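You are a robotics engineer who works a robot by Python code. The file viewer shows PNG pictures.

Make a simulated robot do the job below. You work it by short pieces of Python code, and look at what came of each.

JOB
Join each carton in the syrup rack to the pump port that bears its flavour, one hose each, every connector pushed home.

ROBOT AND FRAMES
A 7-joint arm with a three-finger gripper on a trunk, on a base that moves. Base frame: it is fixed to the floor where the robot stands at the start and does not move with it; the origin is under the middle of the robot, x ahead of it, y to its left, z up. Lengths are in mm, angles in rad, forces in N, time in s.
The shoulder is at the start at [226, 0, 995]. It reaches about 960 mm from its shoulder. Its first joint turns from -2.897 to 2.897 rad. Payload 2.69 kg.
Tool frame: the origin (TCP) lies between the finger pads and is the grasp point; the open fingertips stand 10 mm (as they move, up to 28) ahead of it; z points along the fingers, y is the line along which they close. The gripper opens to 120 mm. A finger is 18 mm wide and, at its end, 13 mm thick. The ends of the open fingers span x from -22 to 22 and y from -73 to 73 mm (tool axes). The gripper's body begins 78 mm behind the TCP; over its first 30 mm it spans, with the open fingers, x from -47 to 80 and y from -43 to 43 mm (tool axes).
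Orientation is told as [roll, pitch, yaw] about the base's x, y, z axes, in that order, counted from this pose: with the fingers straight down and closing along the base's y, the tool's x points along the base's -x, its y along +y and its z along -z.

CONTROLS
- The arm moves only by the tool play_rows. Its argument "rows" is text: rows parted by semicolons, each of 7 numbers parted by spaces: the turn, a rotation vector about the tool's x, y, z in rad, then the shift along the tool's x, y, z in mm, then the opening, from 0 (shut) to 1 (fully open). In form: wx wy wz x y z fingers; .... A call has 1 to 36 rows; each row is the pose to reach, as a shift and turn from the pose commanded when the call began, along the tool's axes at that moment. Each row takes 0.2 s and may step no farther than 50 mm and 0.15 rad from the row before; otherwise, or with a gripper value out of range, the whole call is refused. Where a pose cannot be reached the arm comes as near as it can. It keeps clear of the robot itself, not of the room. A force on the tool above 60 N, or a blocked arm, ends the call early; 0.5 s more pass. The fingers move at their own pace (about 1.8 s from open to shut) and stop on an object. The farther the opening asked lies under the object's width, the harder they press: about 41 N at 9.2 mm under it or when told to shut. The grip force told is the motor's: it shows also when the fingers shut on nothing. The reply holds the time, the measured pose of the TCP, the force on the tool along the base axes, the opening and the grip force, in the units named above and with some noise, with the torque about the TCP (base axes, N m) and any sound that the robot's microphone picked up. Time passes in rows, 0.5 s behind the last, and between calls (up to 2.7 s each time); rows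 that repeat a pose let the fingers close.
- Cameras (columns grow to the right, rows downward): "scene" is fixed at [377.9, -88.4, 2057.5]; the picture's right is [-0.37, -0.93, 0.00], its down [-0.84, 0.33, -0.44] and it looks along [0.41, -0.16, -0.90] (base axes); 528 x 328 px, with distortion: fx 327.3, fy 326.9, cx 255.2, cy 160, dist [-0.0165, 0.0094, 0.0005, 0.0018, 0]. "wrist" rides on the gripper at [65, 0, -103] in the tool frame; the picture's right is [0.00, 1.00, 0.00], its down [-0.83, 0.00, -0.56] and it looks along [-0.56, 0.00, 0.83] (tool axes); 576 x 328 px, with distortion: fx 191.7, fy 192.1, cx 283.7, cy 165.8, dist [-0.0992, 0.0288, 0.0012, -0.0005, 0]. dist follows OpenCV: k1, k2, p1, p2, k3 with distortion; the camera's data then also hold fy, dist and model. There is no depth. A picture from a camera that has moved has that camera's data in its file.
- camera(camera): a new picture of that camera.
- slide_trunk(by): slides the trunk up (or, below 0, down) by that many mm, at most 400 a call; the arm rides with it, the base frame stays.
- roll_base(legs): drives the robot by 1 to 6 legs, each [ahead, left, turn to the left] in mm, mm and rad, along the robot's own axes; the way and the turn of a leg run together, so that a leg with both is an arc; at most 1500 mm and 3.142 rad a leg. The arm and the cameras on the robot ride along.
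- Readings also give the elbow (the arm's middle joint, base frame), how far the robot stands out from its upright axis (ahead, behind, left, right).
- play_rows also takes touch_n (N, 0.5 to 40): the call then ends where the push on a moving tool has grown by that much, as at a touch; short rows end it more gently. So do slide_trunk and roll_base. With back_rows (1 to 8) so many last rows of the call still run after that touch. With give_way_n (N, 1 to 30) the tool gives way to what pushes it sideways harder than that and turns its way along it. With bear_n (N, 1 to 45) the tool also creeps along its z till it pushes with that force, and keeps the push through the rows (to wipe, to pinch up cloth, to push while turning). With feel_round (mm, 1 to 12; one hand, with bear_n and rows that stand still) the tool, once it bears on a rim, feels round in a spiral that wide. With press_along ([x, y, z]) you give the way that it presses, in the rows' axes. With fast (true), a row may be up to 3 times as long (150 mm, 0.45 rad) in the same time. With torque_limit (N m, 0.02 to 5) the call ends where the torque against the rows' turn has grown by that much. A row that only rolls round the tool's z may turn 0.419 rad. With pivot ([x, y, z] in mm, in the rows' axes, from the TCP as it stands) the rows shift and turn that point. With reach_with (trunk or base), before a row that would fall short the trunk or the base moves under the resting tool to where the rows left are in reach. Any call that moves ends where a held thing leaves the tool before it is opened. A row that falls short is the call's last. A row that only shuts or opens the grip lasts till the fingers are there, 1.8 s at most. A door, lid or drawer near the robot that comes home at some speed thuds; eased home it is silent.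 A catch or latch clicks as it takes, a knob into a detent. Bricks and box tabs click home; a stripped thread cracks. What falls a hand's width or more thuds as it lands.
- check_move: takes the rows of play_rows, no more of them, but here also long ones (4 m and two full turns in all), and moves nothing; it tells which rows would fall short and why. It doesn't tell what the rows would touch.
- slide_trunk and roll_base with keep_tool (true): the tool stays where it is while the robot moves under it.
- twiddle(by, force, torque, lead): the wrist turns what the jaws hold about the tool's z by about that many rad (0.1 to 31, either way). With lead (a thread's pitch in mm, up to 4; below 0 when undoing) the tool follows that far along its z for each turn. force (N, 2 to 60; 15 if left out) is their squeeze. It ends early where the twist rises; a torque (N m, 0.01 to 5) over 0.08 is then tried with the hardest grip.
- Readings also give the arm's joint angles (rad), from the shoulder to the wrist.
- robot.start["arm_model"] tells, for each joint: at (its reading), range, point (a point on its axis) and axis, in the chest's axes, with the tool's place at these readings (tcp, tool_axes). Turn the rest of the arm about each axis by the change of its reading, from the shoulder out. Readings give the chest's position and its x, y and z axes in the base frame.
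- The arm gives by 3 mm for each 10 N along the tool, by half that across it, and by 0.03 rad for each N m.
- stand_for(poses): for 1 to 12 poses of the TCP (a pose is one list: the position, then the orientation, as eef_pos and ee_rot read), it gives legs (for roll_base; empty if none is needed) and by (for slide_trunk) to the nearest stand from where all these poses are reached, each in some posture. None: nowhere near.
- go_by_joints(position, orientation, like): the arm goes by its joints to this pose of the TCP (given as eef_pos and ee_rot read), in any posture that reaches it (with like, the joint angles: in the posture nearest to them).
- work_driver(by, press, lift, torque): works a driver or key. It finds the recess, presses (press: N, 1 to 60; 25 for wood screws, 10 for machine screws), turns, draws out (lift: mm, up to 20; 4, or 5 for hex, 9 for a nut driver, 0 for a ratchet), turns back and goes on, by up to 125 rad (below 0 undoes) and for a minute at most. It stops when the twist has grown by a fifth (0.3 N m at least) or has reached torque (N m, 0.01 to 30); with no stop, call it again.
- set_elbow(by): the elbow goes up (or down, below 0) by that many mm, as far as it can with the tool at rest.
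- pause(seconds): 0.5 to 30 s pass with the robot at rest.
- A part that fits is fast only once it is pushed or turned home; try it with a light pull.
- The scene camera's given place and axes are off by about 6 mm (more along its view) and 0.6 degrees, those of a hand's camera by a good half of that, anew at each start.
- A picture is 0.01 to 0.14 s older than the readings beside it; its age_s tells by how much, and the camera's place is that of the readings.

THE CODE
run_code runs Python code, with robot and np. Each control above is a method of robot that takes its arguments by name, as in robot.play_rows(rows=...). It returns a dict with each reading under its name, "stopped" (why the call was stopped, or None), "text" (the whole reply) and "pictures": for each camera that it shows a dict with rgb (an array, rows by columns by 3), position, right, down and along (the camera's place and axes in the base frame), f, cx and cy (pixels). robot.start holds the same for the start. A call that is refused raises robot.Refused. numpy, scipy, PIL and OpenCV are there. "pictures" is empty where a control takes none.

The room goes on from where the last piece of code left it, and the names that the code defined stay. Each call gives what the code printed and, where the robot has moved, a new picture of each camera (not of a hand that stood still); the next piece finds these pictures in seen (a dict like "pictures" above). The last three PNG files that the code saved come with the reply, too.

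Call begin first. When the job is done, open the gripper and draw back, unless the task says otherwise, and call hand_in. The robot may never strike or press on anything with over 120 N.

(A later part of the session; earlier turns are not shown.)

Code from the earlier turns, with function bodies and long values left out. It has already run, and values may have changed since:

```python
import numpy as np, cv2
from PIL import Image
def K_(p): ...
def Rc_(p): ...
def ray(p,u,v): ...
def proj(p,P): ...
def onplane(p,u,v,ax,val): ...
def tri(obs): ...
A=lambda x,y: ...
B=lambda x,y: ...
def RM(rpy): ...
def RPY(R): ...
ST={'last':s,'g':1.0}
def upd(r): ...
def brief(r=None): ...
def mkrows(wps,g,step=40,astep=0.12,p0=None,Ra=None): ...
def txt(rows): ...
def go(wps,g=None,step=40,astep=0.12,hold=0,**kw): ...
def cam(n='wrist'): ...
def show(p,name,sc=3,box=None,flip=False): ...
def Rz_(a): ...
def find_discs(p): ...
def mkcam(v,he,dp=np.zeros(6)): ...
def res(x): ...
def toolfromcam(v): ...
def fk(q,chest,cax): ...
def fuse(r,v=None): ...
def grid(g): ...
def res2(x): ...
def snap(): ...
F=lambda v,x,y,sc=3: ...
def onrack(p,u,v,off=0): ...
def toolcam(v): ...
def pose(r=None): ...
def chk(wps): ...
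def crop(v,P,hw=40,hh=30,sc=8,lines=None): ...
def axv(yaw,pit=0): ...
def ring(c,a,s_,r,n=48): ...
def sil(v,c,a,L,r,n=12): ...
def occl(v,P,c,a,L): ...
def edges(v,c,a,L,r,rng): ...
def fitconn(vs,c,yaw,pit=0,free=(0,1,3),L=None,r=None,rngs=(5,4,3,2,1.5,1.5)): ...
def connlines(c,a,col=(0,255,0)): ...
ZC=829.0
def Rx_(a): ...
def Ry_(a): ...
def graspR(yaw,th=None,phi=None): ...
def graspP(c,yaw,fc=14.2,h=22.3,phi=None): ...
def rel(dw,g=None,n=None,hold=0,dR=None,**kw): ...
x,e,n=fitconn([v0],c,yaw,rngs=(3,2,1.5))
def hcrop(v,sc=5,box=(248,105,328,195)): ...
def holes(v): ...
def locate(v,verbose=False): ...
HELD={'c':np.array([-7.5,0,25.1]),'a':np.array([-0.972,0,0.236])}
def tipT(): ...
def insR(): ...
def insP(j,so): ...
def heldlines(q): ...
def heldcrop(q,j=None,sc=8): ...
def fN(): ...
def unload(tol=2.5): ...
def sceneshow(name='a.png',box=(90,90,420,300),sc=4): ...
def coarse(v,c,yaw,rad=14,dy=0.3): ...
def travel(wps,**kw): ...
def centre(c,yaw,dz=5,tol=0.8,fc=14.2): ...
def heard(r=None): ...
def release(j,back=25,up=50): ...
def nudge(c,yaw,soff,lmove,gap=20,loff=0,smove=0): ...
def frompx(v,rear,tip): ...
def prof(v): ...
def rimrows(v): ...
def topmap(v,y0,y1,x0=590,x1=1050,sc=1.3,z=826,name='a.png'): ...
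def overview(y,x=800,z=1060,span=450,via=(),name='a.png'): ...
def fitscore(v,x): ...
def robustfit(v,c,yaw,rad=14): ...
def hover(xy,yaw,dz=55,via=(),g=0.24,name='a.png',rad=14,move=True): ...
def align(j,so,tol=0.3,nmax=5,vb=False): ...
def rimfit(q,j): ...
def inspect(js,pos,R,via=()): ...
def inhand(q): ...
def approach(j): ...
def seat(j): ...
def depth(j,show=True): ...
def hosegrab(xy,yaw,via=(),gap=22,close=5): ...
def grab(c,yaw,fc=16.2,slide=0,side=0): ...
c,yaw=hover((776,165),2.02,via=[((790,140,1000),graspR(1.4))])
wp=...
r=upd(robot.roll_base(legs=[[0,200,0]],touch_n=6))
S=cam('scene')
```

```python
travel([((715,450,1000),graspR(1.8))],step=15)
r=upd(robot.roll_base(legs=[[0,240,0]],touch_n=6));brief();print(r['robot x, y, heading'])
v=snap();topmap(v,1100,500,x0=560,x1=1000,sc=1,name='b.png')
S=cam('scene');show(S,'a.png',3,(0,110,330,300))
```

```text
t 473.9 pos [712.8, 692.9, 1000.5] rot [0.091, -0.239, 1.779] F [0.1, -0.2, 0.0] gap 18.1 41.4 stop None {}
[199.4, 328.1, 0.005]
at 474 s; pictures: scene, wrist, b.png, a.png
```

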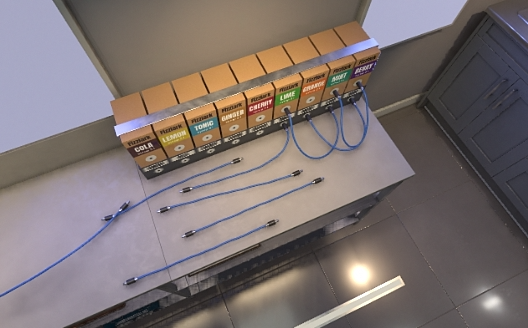

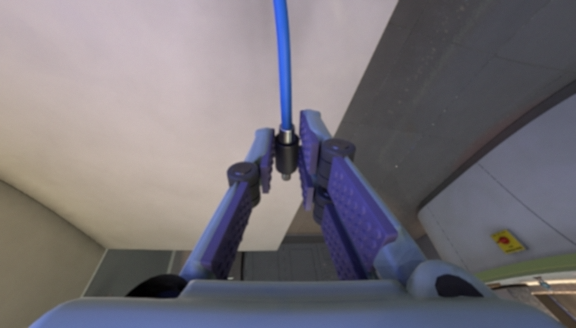

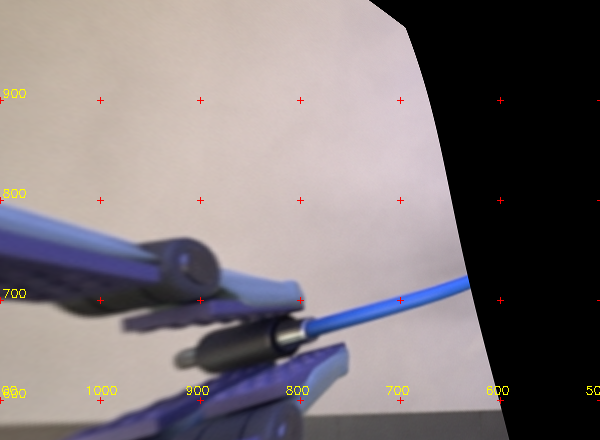

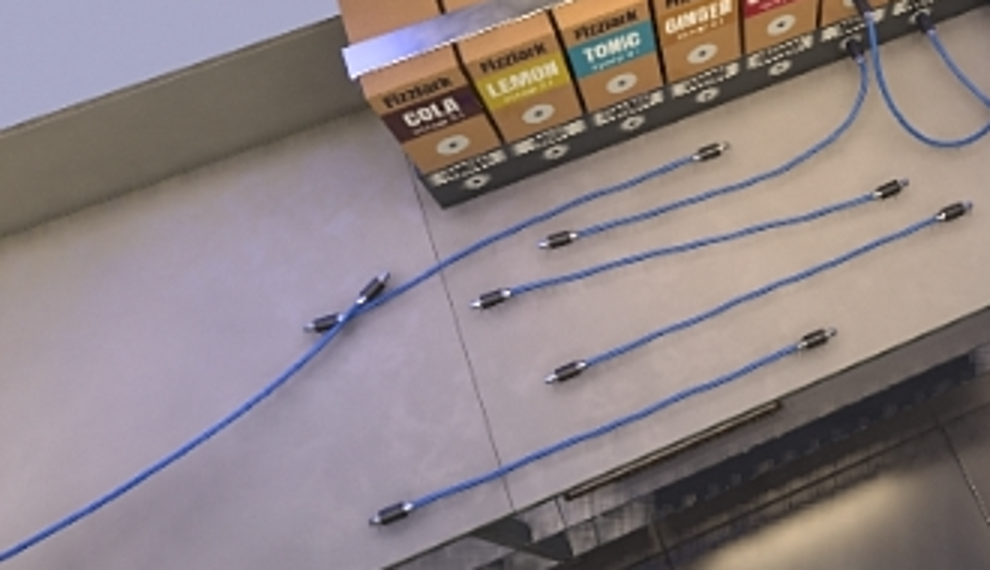

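```python
r=upd(robot.roll_base(legs=[[0,170,0]],touch_n=6));brief();print(r['robot x, y, heading'])
S=cam('scene');show(S,'a.png',3,(0,110,330,300))
```

```text
t 478.1 pos [711.5, 867.6, 1000.4] rot [0.09, -0.241, 1.786] F [0.7, -0.2, 0.5] gap 18.1 40.7 stop None {}
[201.9, 503.8, 0.008]
at 478 s; pictures: scene, wrist, a.png
```

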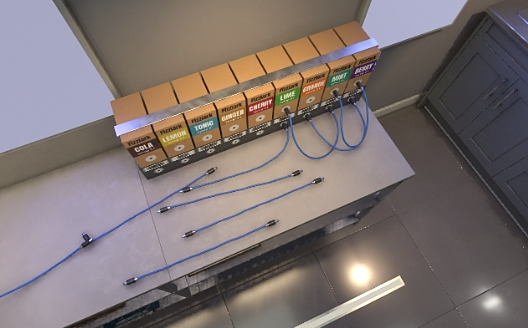

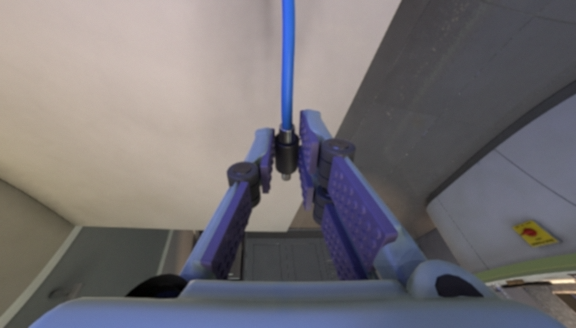

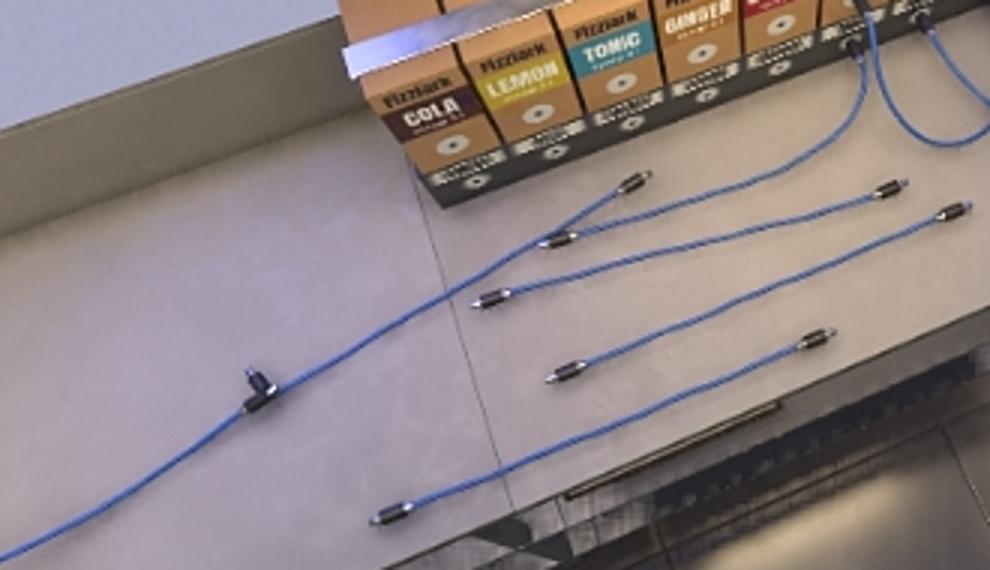

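```python
travel([((725,895,870),graspR(1.8))],step=20,hold=1)
r=rel([0,0,-22],n=16,touch_n=4);brief()
r=rel([0,0,0],g=0.24,hold=2);r=rel([0,0,100],n=4)
travel([((790,860,990),graspR(0.3))])
r=upd(robot.roll_base(legs=[[0,-450,0]]));print(r['robot x, y, heading'])
ST['g']=1.0
travel([((835,400,950),RM([0,0.1,0.03]))],hold=3);ov=snap();topmap(ov,540,260,x0=740,x1=960,sc=3);
```

```text
t 483.6 pos [724.9, 896.2, 851.6] rot [0.093, -0.239, 1.777] F [0.6, -1.5, -0.1] gap 18.1 40.4 stop stopped in row 16: the force on the tool changed by as much as was asked; the commanded pose now lies on the row's line, as far along as the tool got {}
[202.5, 73.5, 0.002]
at 495 s; pictures: scene, wrist, a.png
```

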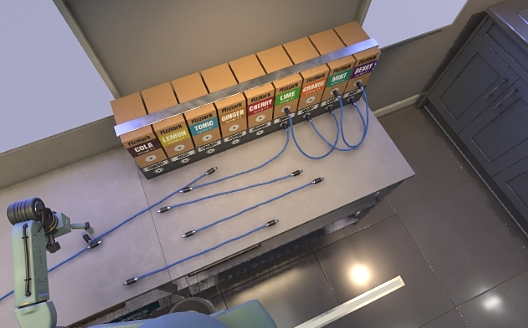

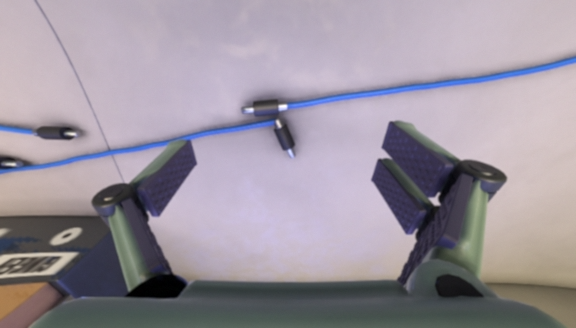

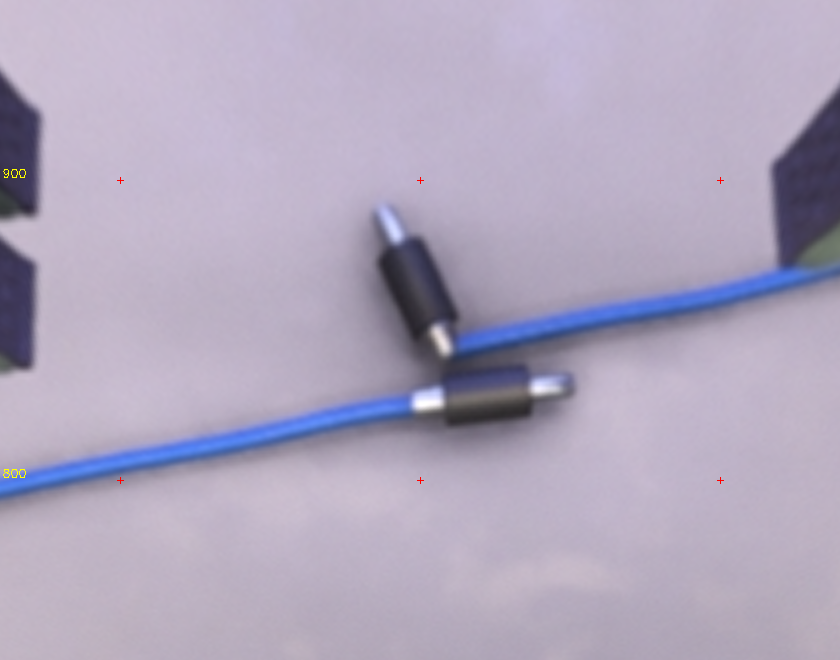

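```python
ST['g']=0.24
travel([((780,100,1030),graspR(-0.9))])
r=upd(robot.roll_base(legs=[[8,-500,0]]));print(r['robot x, y, heading']);brief()
S=cam('scene')
c,yaw=hover((815,-440),-1.55,via=[((805,-425,980),graspR(-1.55))],rad=22)
```

```text
[212.9, -416.4, 0.012]
t 501.1 pos [793.3, -388.5, 1030.6] rot [0.093, -0.244, -0.913] F [-0.4, 0.2, -0.1] gap 28.4 0.0 stop None {}
fit [ 815.801 -440.527  829.      -1.505] score 54 0.11 42 q [-1.234, 1.567, 1.203, 2.248, -1.852, -1.602, 0.518] elbow [589.8, -89.9, 1024.2]
at 503 s; pictures: scene, wrist, a.png
```

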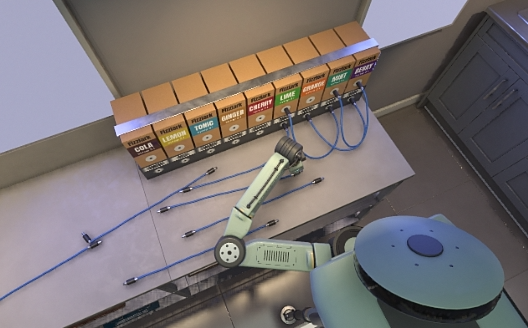

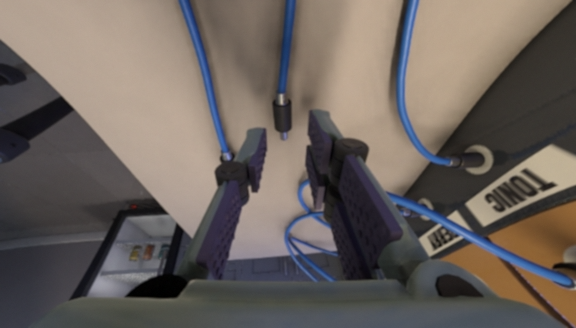

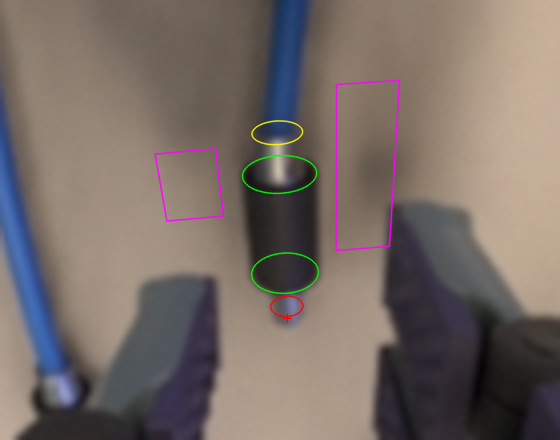

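```python
grab(c,yaw)
travel([((810,-440,990),None),((830,-570,1030),graspR(-0.9)),((910,-600,1020),graspR(-0.25)),(insP(15,22),insR())],step=25,astep=0.08,hold=1);brief()
e=approach(15)
```

```text
centre 1 [-0.063 -0.75  -1.457] 0.002 0.08 42
 h 23.0 in tool [-8.937 -0.468 25.365] [-0.97   0.001  0.242] f 14.8 0.08 42 True
 gap 18.0 41.1
t 516.9 pos [967.4, -587.3, 995.0] rot [0.095, -0.246, 0.012] F [0.3, 0.0, -0.9] gap 18.0 40.6 stop None {}
 align 1 [ 0.938  0.377 -0.296] rot [-4.179  3.583 -4.182] [3, 13, 15]
 align 1 [-0.997 -1.244  0.534] rot [-3.231  3.597 -3.685] [13]
 inhand [ 0.65 -0.02] 0.49 -0.32
 align 5 [ 0.125  0.373 -0.129] rot [-2.855  4.22  -4.331] [13]
at 522 s; pictures: scene, wrist, a.png
```

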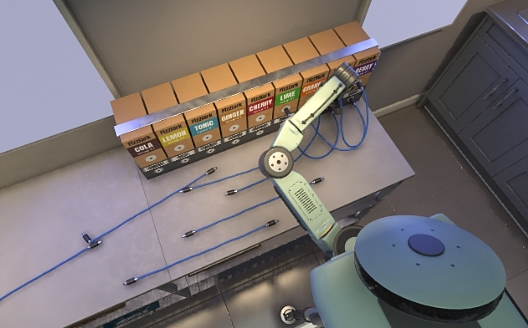

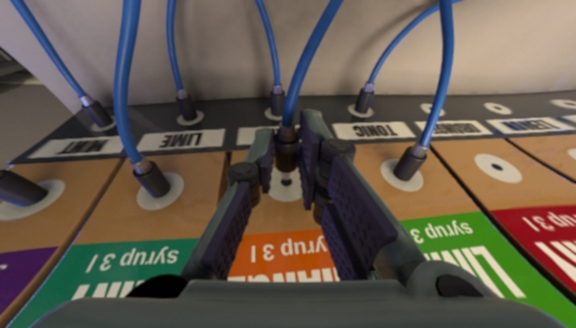

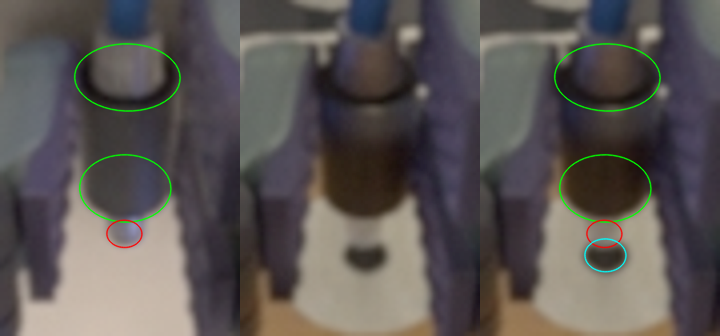

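```python
def overview(y,x=800,z=1050,span=450,via=(),name='a.png',pitch=-0.1):
    ST['g']=1.0
    travel(list(via)+[((x,y,z),RM([0,pitch,0.03]))],hold=3);v=snap();topmap(v,y+span,y-span,name=name,sc=1.1);return v
ok=seat(15)
if ok:
    release(15)
    travel([((900,-540,1070),None)])
    ov=overview(-220,x=790,z=1050,pitch=0.05)
```

```text
tip [ 6.   0.1 -0.3] F [ 0.2 -0.3 -0.1] T [-0.01, -0.02, -0.02] touch
 tip [16.1  0.7 -0.8] F [-11.5   2.3  -1.1] T [0.06, 0.24, 0.09]  heard: snap
 tip [16.5  1.3 -1. ] F [-17.8   3.7  -1.7] T [0.04, 0.36, 0.18] 
 tip [16.5  0.9 -0.6] F [-25.    5.5  -3.9] T [0.07, 0.54, 0.15] 
 tip [16.5  0.9 -0.9] F [-3.3  2.1 -0.5] T [0.01, 0.23, -0.02] 
snap True
t 534.8 pos [981.4, -590.3, 1048.5] rot [0.092, -0.243, 0.011] F [0.2, 0.1, 0.1] gap 31.5 0.1 stop None {}
at 538 s; pictures: scene, wrist, b.png, a.png
```

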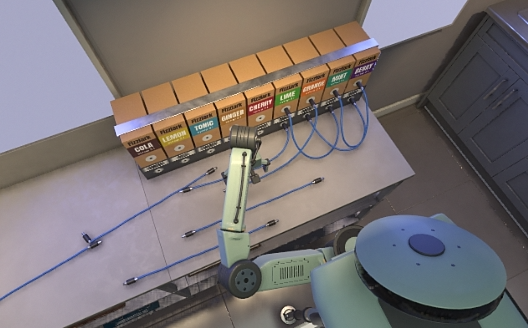

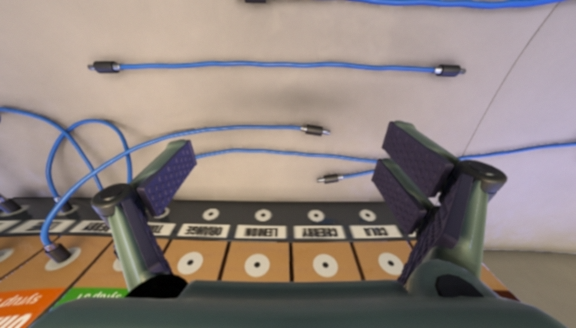

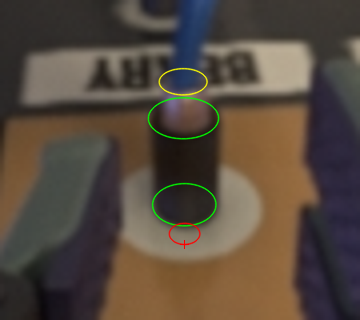

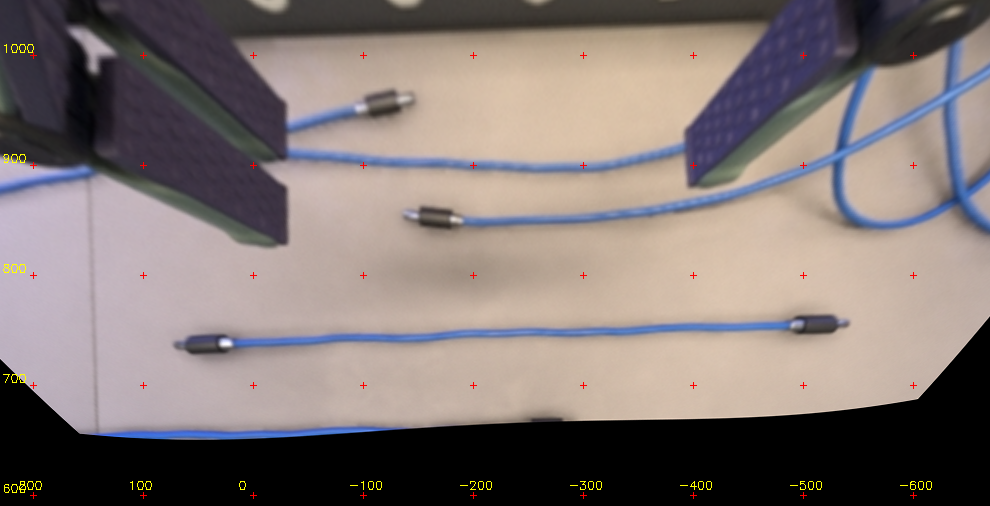

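```python
ST['g']=0.24
c,yaw=hover((852,-165),1.47,via=[((830,-180,980),graspR(1.0))],name='b.png')
grab(c,yaw)
travel([((840,-200,910),graspR(1.2)),((850,-300,915),graspR(0.6)),((910,-360,905),graspR(0.15)),(insP(4,22),insR())],step=25,astep=0.08,hold=1);brief()
e=approach(4)
```

```text
fit [ 849.747 -167.219  829.       1.463] score 54 0.07 42 q [-1.368, 1.927, 1.518, 1.901, -1.74, -1.688, -1.965] elbow [537.9, -95.8, 1145.3]
 centre 1 [-0.056  0.168 -1.106] 0.005 0.09 42
 h 21.9 in tool [-10.36   -1.401  25.675] [-0.97  -0.001  0.245] f 16.3 0.11 42 True
 gap 17.8 40.7
t 553.8 pos [961.4, -371.4, 888.9] rot [0.087, -0.251, 0.003] F [0.0, -0.9, -0.3] gap 17.8 40.8 stop None {}
 align 2 [1.156 0.478 0.357] rot [ 1.45  -2.063  4.641] [2, 3, 4]
 align 1 [ 0.647 -0.224 -0.049] rot [ 1.772 -3.67   5.782] [2, 3]
 inhand [ 0.73 -0.44] 0.74 -0.67
 align 2 [-0.378 -0.032 -0.1  ] rot [ 1.082 -3.549  4.196] [2, 3]
at 557 s; pictures: scene, wrist, b.png, a.png
```

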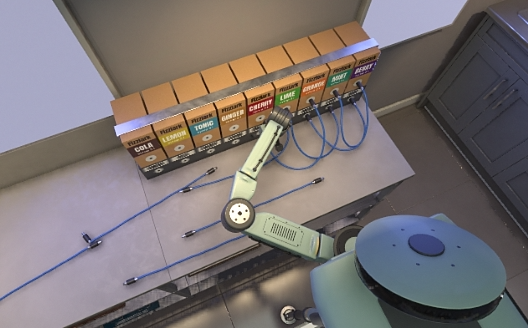

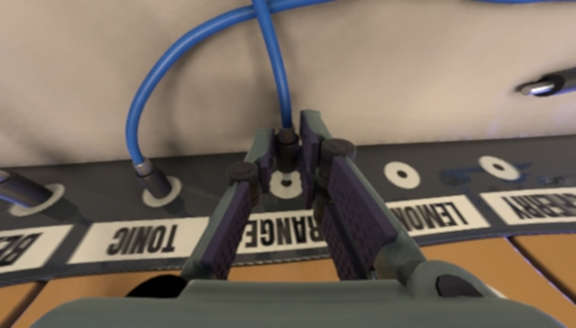

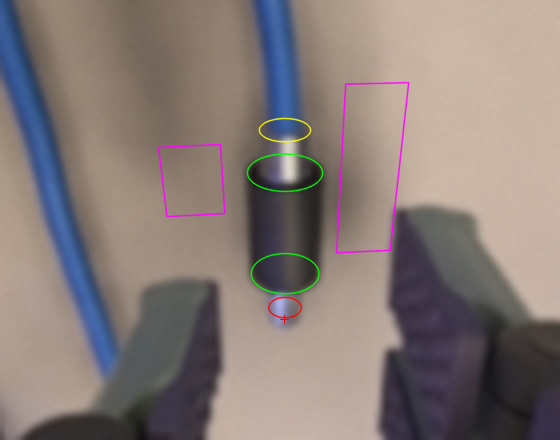

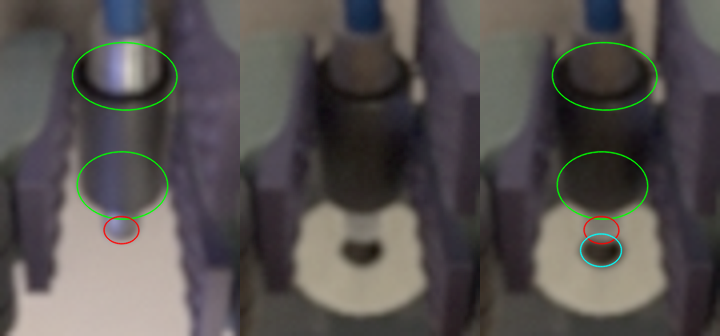

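```python
ok=seat(4)
if ok:
    release(4)
    travel([((910,-300,1000),None)])
    ST['g']=1.0
    travel([((880,-20,990),RM([0,0.1,0.03]))],hold=3);ov=snap();topmap(ov,250,-300,x0=720,x1=1030,sc=1.8)
```

```text
tip [ 8.2 -0.  -0.4] F [ 2.  -1.3 -0.4] T [-0.01, 0.0, -0.07] touch
 tip [14.9  0.2 -0.6] F [-9.1  0.7 -2.7] T [-0.02, 0.29, 0.02] 
 tip [16.7  0.2 -0.7] F [-11.7   0.9  -1.4] T [0.03, 0.24, 0.04]  heard: snap
 tip [16.4  0.  -0.5] F [-14.9   1.2  -0.6] T [0.06, 0.29, 0.06] 
 tip [16.6  0.3 -1.1] F [-24.7   0.7  -0.6] T [-0.01, 0.46, 0.09] 
 tip [16.6  0.3 -0.7] F [-2.8  0.2 -2. ] T [0.03, 0.21, 0.08] 
snap True
t 570.2 pos [975.5, -372.1, 937.9] rot [0.088, -0.248, 0.008] F [-0.2, -0.5, -0.1] gap 30.7 0.1 stop None {}
at 574 s; pictures: scene, wrist, b.png, a.png
```

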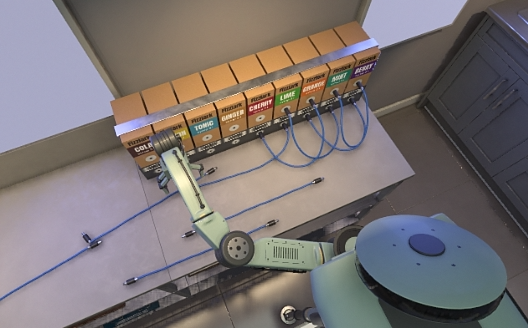

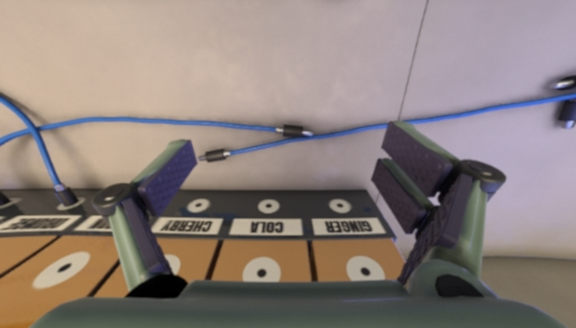

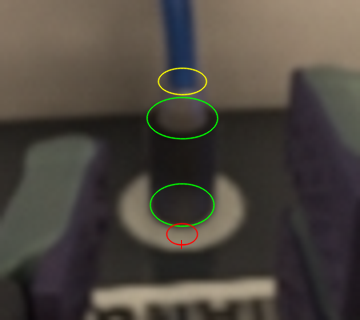

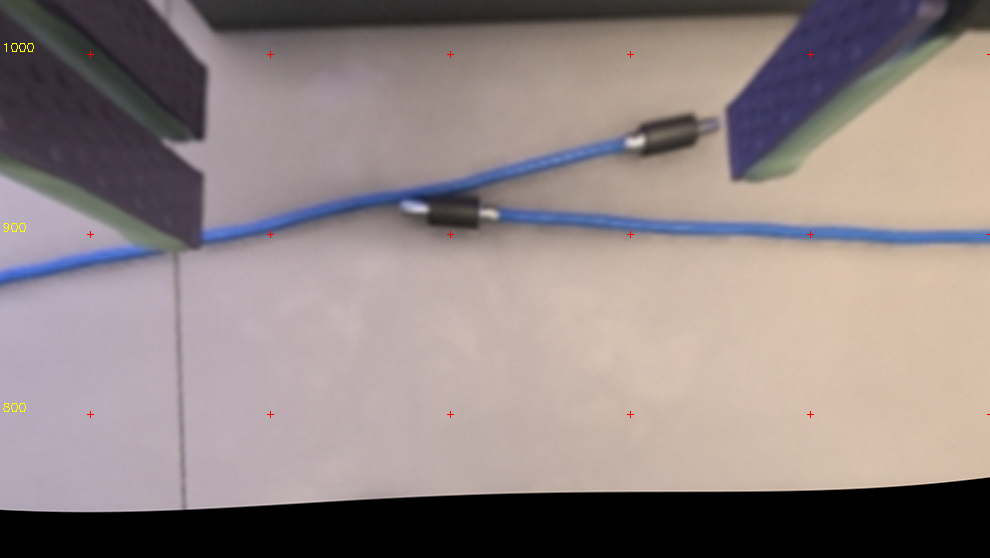

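```python
ST['g']=0.24
c,yaw=hover((912,-2),1.5,via=[((890,-20,960),graspR(1.0))],name='b.png')
nudge(c,yaw,-48,32,gap=17)
ST['g']=0.24;rel([0,0,15],hold=1)
v=snap();sc,x,e,n=robustfit(v,c+[-20,0,0],yaw-0.2,rad=24);print(sc,x[:4])
c,yaw=hover(x[:2],x[3])
```

```text
fit [913.586  -3.006 829.      1.812] score 21 0.53 33 q [-1.276, 1.869, 1.641, 1.351, -1.627, -1.653, -1.539] elbow [573.2, -99.2, 1120.2]
 nudge h 27.0
Traceback (most recent call last):
  File "code72", line 4, in <module>
    nudge(c,yaw,-48,32,gap=17)
    ~~~~~^^^^^^^^^^^^^^^^^^^^^
  File "code27", line 6, in nudge
    r=rel([0,0,-18],n=18,touch_n=4);h=pose()[0][2]-ZC;print(' nudge h',round(h,1));assert h<25
                                                                                          ^^^^
AssertionError
at 583 s; pictures: scene, wrist, b.png
```

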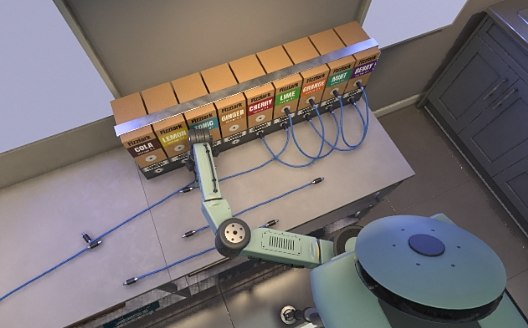

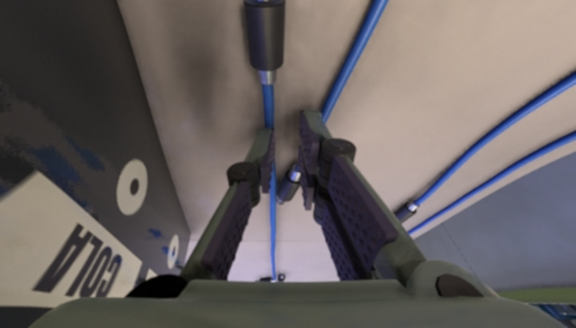

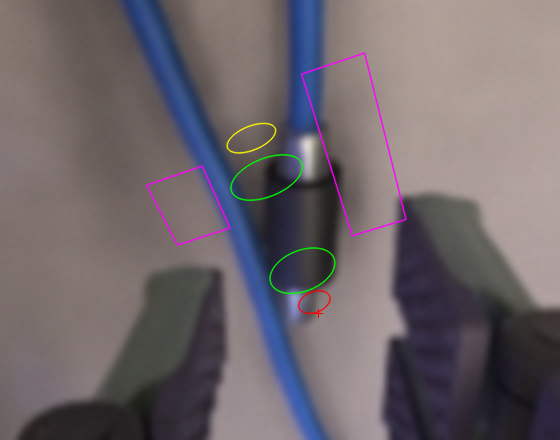

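```python
rel([0,0,35],n=3)
c=np.array([910,-3,ZC]);yaw=1.49
go([(graspP(c,yaw)-axv(yaw)*48+[0,0,25],graspR(yaw))],hold=1)
v=snap();topmap(v,40,-140,x0=860,x1=980,sc=4,name='b.png',z=824.5);brief()
```

```text
t 585.1 pos [907.3, -66.2, 876.8] rot [0.092, -0.249, 1.471] F [-0.4, -0.5, 0.3] gap 17.0 0.0 stop None {}
at 585 s; pictures: scene, wrist, b.png
```

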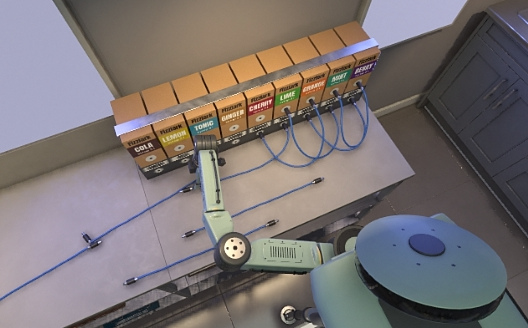

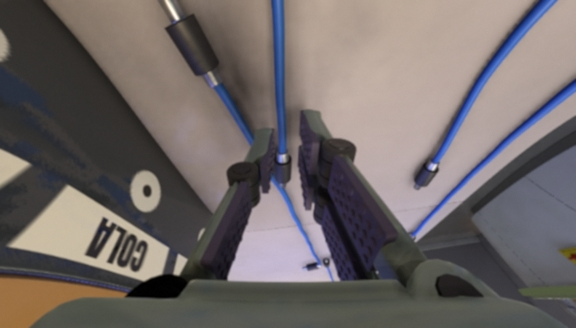

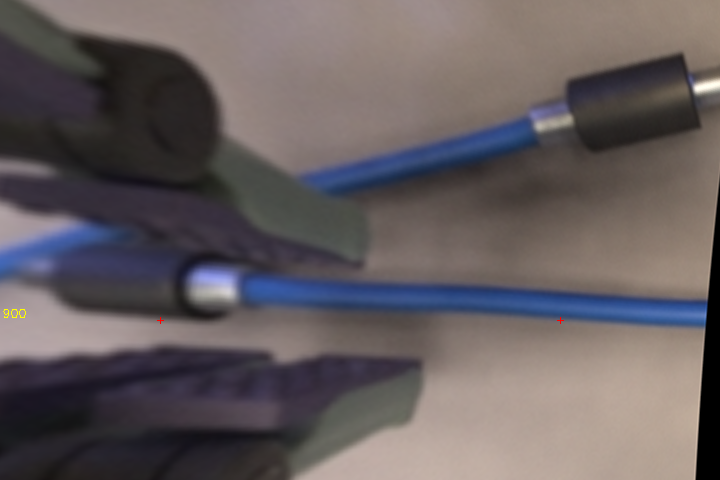

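```python
nudge(np.array([910.5,-3,ZC]),1.49,-48,35,gap=17)
ST['g']=0.24;rel([0,0,15],hold=1)
v=snap();sc,x,e,n=robustfit(v,c+[-20,0,0],yaw-0.2,rad=24);print(sc,x[:4])
c,yaw=hover(x[:2],x[3])
```

```text
nudge h 21.2
  None [-0.2, 0.0, -1.3]
55.59513271950871 [883.522  -4.734 829.      1.474]
fit [883.763  -4.193 829.      1.477] score 55 0.05 42 q [-1.382, 1.864, 1.59, 1.482, -1.618, -1.66, -1.536] elbow [535.8, -83.7, 1120.6]
at 597 s; pictures: scene, wrist, a.png
```

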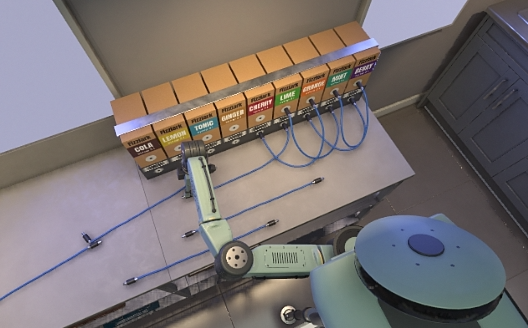

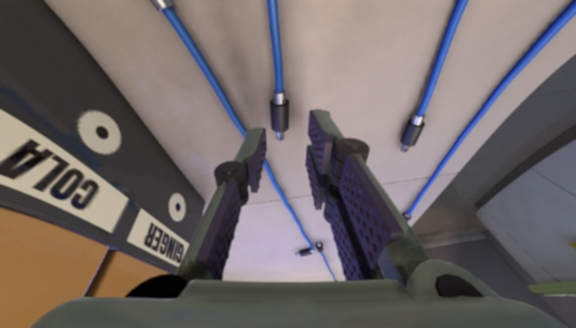

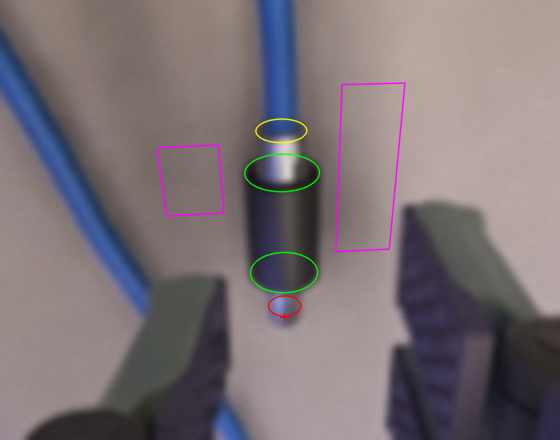

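```python
grab(c,yaw)
travel([((870,-50,925),graspR(1.55)),((790,-85,925),graspR(1.75)),((700,-125,915),graspR(1.85)),((700,-118,868),graspR(1.8))],step=20,hold=1);brief()
r=rel([0,0,-20],n=16,touch_n=4);brief()
r=rel([0,0,0],g=0.24,hold=2);r=rel([0,0,60],n=4)
c,yaw=hover((737,41),1.6,via=[((735,20,950),graspR(1.6))])
```

```text
centre 3 [-0.216 -0.728  0.902] 0.01 0.12 42
 h 22.8 in tool [-10.133   0.387  25.695] [-0.971  0.006  0.241] f 16.0 0.09 42 True
 gap 18.2 40.6
t 609.2 pos [699.0, -118.8, 869.1] rot [0.098, -0.242, 1.782] F [-0.2, 0.2, -0.3] gap 18.2 40.6 stop None {}
t 613.2 pos [698.7, -118.9, 851.2] rot [0.096, -0.242, 1.782] F [0.6, 0.1, 0.9] gap 18.2 40.8 stop stopped in row 16: the force on the tool changed by as much as was asked; the commanded pose now lies on the row's line, as far along as the tool got {}
fit [736.882  36.418 829.      1.593] score 54 0.09 42 q [-1.775, 1.838, 1.492, 1.766, -1.602, -1.681, -1.564] elbow [399.9, -70.5, 1115.3]
at 617 s; pictures: scene, wrist, a.png
```

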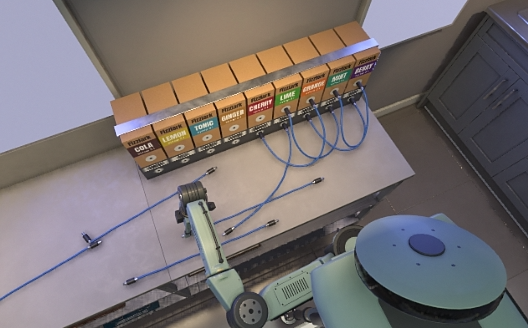

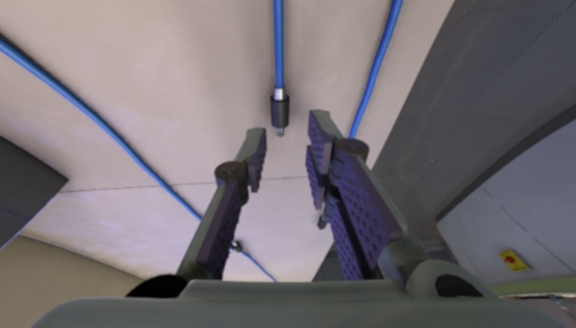

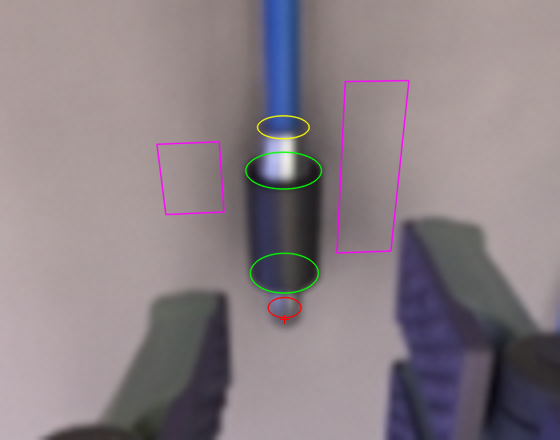

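```python
c,yaw=hover((955,-120),-1.35,via=[((800,0,980),graspR(0.5)),((900,-90,980),graspR(-1.2))])
```

```text
fit [ 955.166 -119.742  829.      -1.35 ] score 53 0.1 42 q [-1.29, 1.585, 1.295, 1.325, -1.737, -1.695, 1.295] elbow [569.2, -79.8, 1041.0]
at 623 s; pictures: scene, wrist, a.png
```

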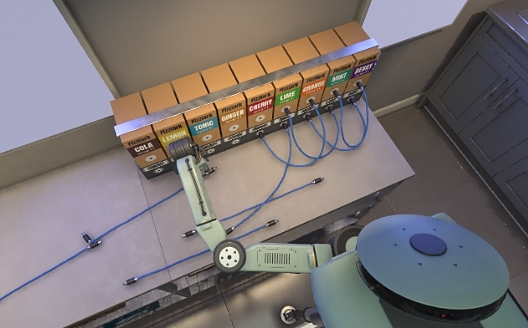

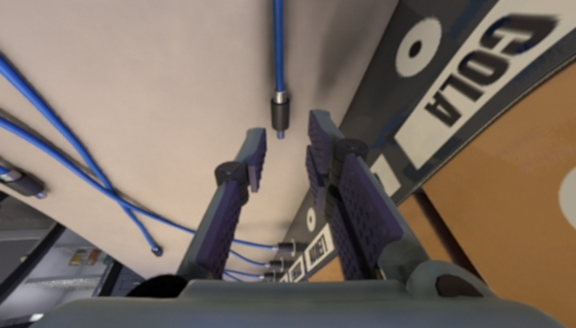

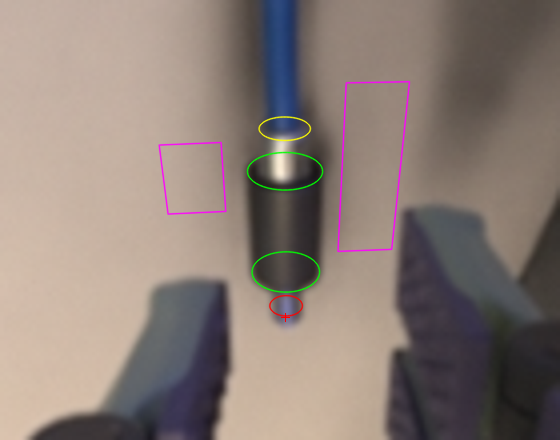

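```python
grab(c,yaw)
travel([((915,-180,900),graspR(-1.35)),((905,-270,900),graspR(-0.8)),((935,-265,897),graspR(-0.2)),(insP(3,22),insR())],step=25,astep=0.08,hold=1);brief()
e=approach(3)
```

```text
centre 2 [-0.029 -0.453  0.063] 0.017 0.09 42
 h 22.2 in tool [-11.279   0.535  26.08 ] [-0.969  0.012  0.246] f 17.4 0.09 42 True
 gap 18.0 41.2
t 637.0 pos [956.8, -259.0, 886.9] rot [0.095, -0.251, 0.009] F [0.3, -0.8, -0.8] gap 18.0 40.7 stop None {}
 align 2 [ 0.592  0.041 -0.055] rot [-3.197  4.454 -0.164] [1, 2, 3]
 align 1 [-0.744  0.061 -0.108] rot [-2.815  3.003 -0.784] [1, 2]
 inhand [0.52 1.14] 0.48 1.08
 align 0 [-0.748 -0.411 -0.154] rot [-2.773  3.006 -0.837] [1, 2]
at 639 s; pictures: scene, wrist, a.png
```

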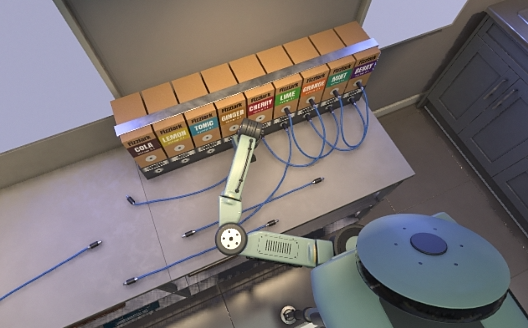

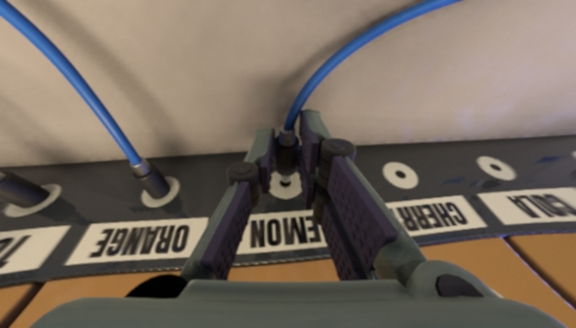

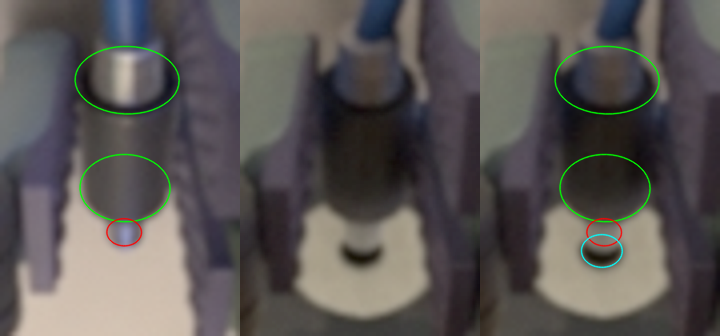

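```python
ok=seat(3)
if ok:
    release(3)
    c,yaw=hover((737,36),1.6,via=[((900,-220,990),None),((760,0,970),graspR(1.3))])
```

```text
tip [ 1.5  0.8 -0.2] F [ 0.3 -1.5 -1.3] T [0.0, 0.02, -0.03] touch
NOT ENTERED
at 643 s; pictures: scene, wrist
```

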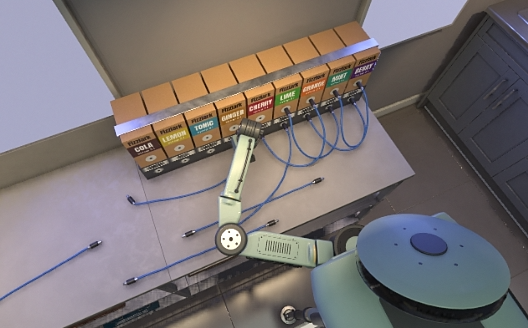

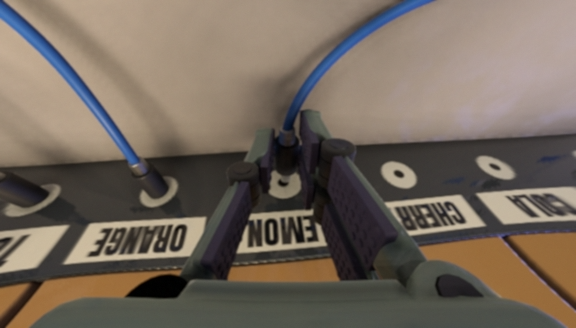

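```python
HELD['c']=HELD['c']+HELD['a']*1.0+np.array([-0.244,0,-0.97])*0.5
q,e=align(3,6,tol=0.35,nmax=9);print(inhand(q))
Image.fromarray(np.hstack(heldcrop(q,3,4))).save('a.png')
ok=seat(3)
if ok:
    release(3)
    c,yaw=hover((737,36),1.6,via=[((900,-220,990),None),((760,0,970),graspR(1.3))])
```

```text
align 2 [-0.1    0.226 -0.149] rot [-0.388 -2.986  4.431] [1, 2]
(np.float64(-0.023585100921218603), np.float64(-0.2626302423444856))
 tip [ 7.2  0.3 -0.2] F [ 1.2  2.2 -0.3] T [0.01, -0.07, 0.07] touch
 tip [13.4  0.1 -0.1] F [-9.9  3.5 -2.2] T [0.06, 0.28, 0.15] 
 tip [15.8 -0.  -0.1] F [-11.7   1.4  -2. ] T [0.04, 0.29, 0.12]  heard: snap
 tip [16.1  0.2 -0.4] F [-21.    1.7  -1.7] T [0.01, 0.39, 0.14] 
 tip [16.1  0.2 -0.2] F [-3.   1.2 -1.5] T [0.03, 0.16, 0.12] 
snap True
t 656.4 pos [970.4, -259.8, 939.0] rot [0.092, -0.249, 0.009] F [-0.1, 1.0, -0.4] gap 31.5 0.0 stop None {}
fit [736.523  37.245 829.      1.595] score 53 0.07 42 q [-1.772, 1.77, 1.452, 1.791, -1.546, -1.733, -1.588] elbow [399.5, -66.8, 1101.4]
at 661 s; pictures: scene, wrist, b.png, a.png
```

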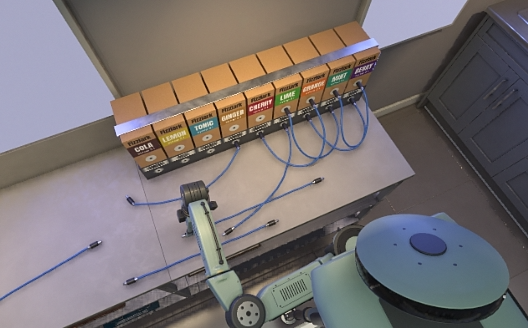

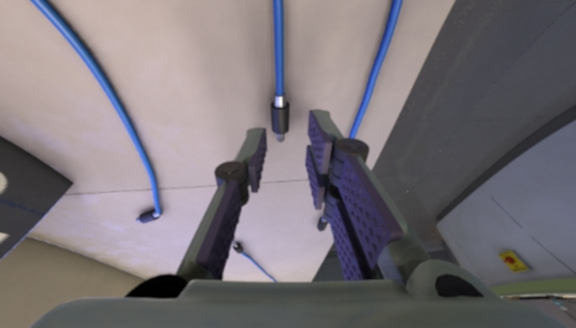

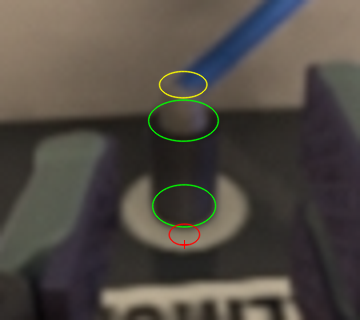

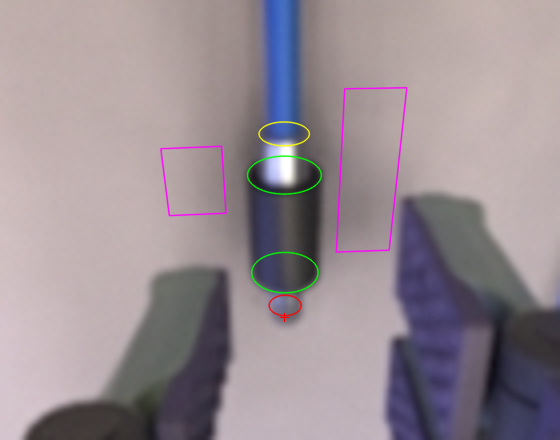

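```python
def upd(r):
    ST['last']=r
    h=[l for l in r['text'].split('\n') if 'heard' in l and 'snap' not in l]
    if h: print('!!',h)
    return r
def approach(j):
    q,e=align(j,16,tol=0.8,nmax=3);q,e=align(j,7,tol=0.8,nmax=2)
    d0=inhand(HELD['v1']);dy,dv=inhand(q);print(' inhand',np.round(d0,2),round(dy,2),round(dv,2))
    HELD['c']=HELD['c']+[0,float(np.clip(dy,-1,1)),0]+np.array([-0.244,0,-0.97])*0.45+HELD['a']*float(np.clip(dv,-1.5,1.5))*0.9
    q,e=align(j,6,tol=0.4,nmax=9)
    t,t2=heldcrop(q,j,4);t0=heldcrop(HELD['v1'],None,4)[1]
    Image.fromarray(np.hstack([t0,t,t2])).save('a.png');return e,dy,dv
grab(c,yaw)
travel([((790,10,910),graspR(1.2)),((880,-60,912),graspR(0.7)),((925,-135,905),graspR(0.2)),(insP(2,22),insR())],step=25,astep=0.08,hold=1);brief()
e=approach(2)
```

```text
centre 3 [ 0.441 -0.186  0.279] 0.008 0.07 42
 h 22.8 in tool [-10.367  -0.176  25.842] [-0.969 -0.     0.247] f 16.4 0.09 42 True
 gap 18.0 40.6
t 674.3 pos [953.2, -150.3, 889.0] rot [0.084, -0.252, 0.004] F [0.8, 0.3, -1.6] gap 18.0 40.9 stop None {}
 align 1 [ 0.006 -0.107 -0.629] rot [5.134 1.842 4.584] [0, 1, 2]
 align 1 [-0.142 -0.743 -0.567] rot [5.795 1.624 4.003] [0, 1]
 inhand [ 0.5  -0.08] 0.69 -0.32
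 align 1 [ 0.488 -0.212  0.232] rot [5.371 0.947 4.064] [0, 1]
at 677 s; pictures: scene, wrist, a.png
```

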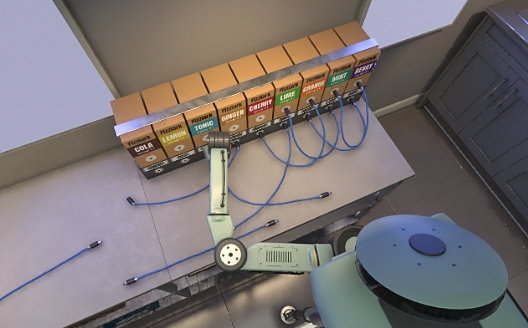

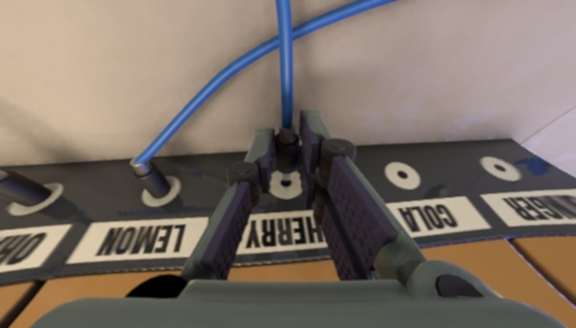

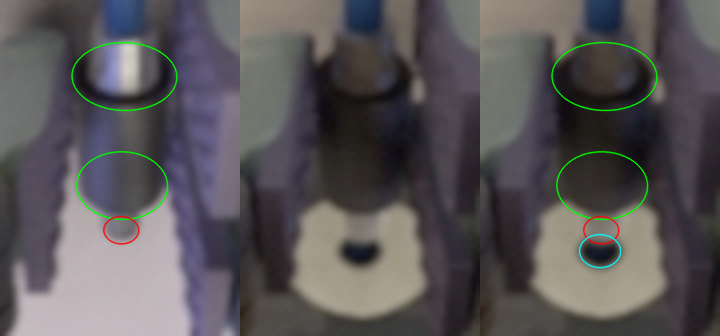

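```python
ok=seat(2)
if ok:
    release(2)
    travel([((900,-170,1000),None)])
    ov=overview(-250,x=735,z=1030,pitch=0.0)
```

```text
tip [ 5.7 -0.2  0.5] F [-1.  -0.1  2. ] T [-0.06, -0.08, -0.01] touch
 tip [15.6  0.3 -0.3] F [-10.4  -1.2   1.6] T [-0.03, 0.13, -0.04]  heard: snap
 tip [15.7  0.   0. ] F [-15.1  -1.7   2.3] T [-0.04, 0.25, 0.01] 
 tip [15.6  0.  -0.2] F [-21.8  -1.3   3.1] T [-0.01, 0.41, 0.02] 
 tip [15.6  0.1 -0.2] F [-3.2  0.8  3.6] T [-0.01, 0.0, 0.05] 
snap True
t 691.4 pos [967.3, -148.0, 936.5] rot [0.086, -0.249, 0.006] F [-0.4, 0.1, -0.8] gap 31.6 0.1 stop None {}
at 694 s; pictures: scene, wrist, b.png, a.png
```

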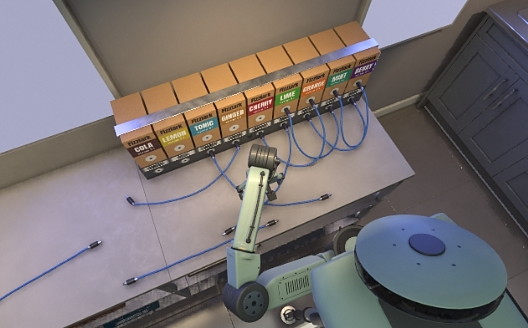

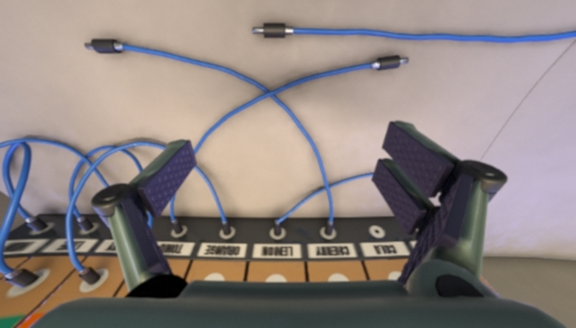

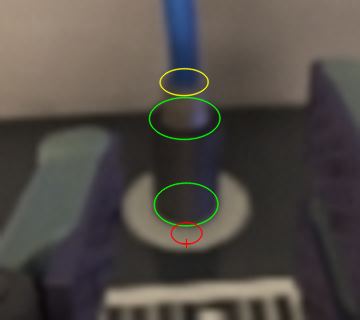

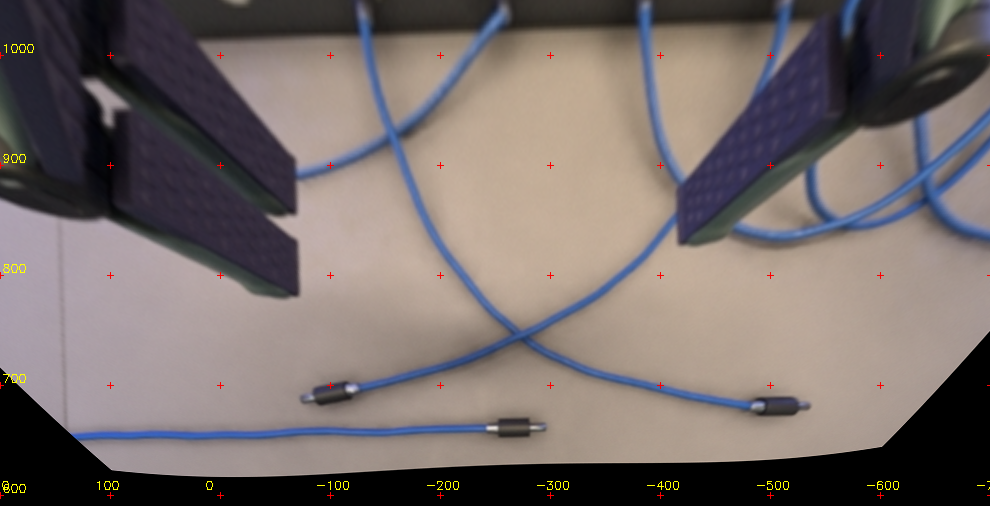

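```python
ST['g']=0.24
c,yaw=hover((693,-100),1.8,via=[((710,-130,980),graspR(1.2))],name='b.png')
v=snap();assert fitscore(v,np.r_[c,yaw,0,27.5,8.4])>42
grab(c,yaw)
travel([((725,-135,960),graspR(1.5)),((820,-140,1010),graspR(0.7)),((910,-148,1010),graspR(0.2)),(insP(11,22),insR())],step=25,astep=0.08,hold=1);brief()
e=approach(11)
```

```text
fit [ 691.722 -104.59   829.       1.764] score 54 0.1 42 q [-1.84, 1.911, 1.426, 2.162, -1.77, -1.705, -2.107] elbow [378.7, -83.1, 1146.4]
 centre 2 [-0.234 -0.156  0.946] 0.009 0.08 42
 h 22.4 in tool [-11.165   0.11   25.973] [-0.97   0.007  0.243] f 17.1 0.06 42 True
 gap 17.9 40.9
t 711.8 pos [956.0, -148.3, 995.8] rot [0.084, -0.245, 0.016] F [0.5, -0.4, -1.6] gap 17.9 40.5 stop None {}
 align 2 [ 0.152 -0.531 -0.091] rot [ 4.464  0.787 -5.44 ] [0, 1, 9, 10, 11, 12, 13]
 align 1 [-0.443  0.545 -0.146] rot [ 3.982  1.16  -5.635] [0, 1, 9, 10, 12]
 inhand [0.54 0.79] 0.65 0.51
 align 6 [ 0.188 -0.126 -0.369] rot [ 3.987  1.633 -5.986] [0, 1, 9, 10, 12]
at 717 s; pictures: scene, wrist, b.png, a.png
```

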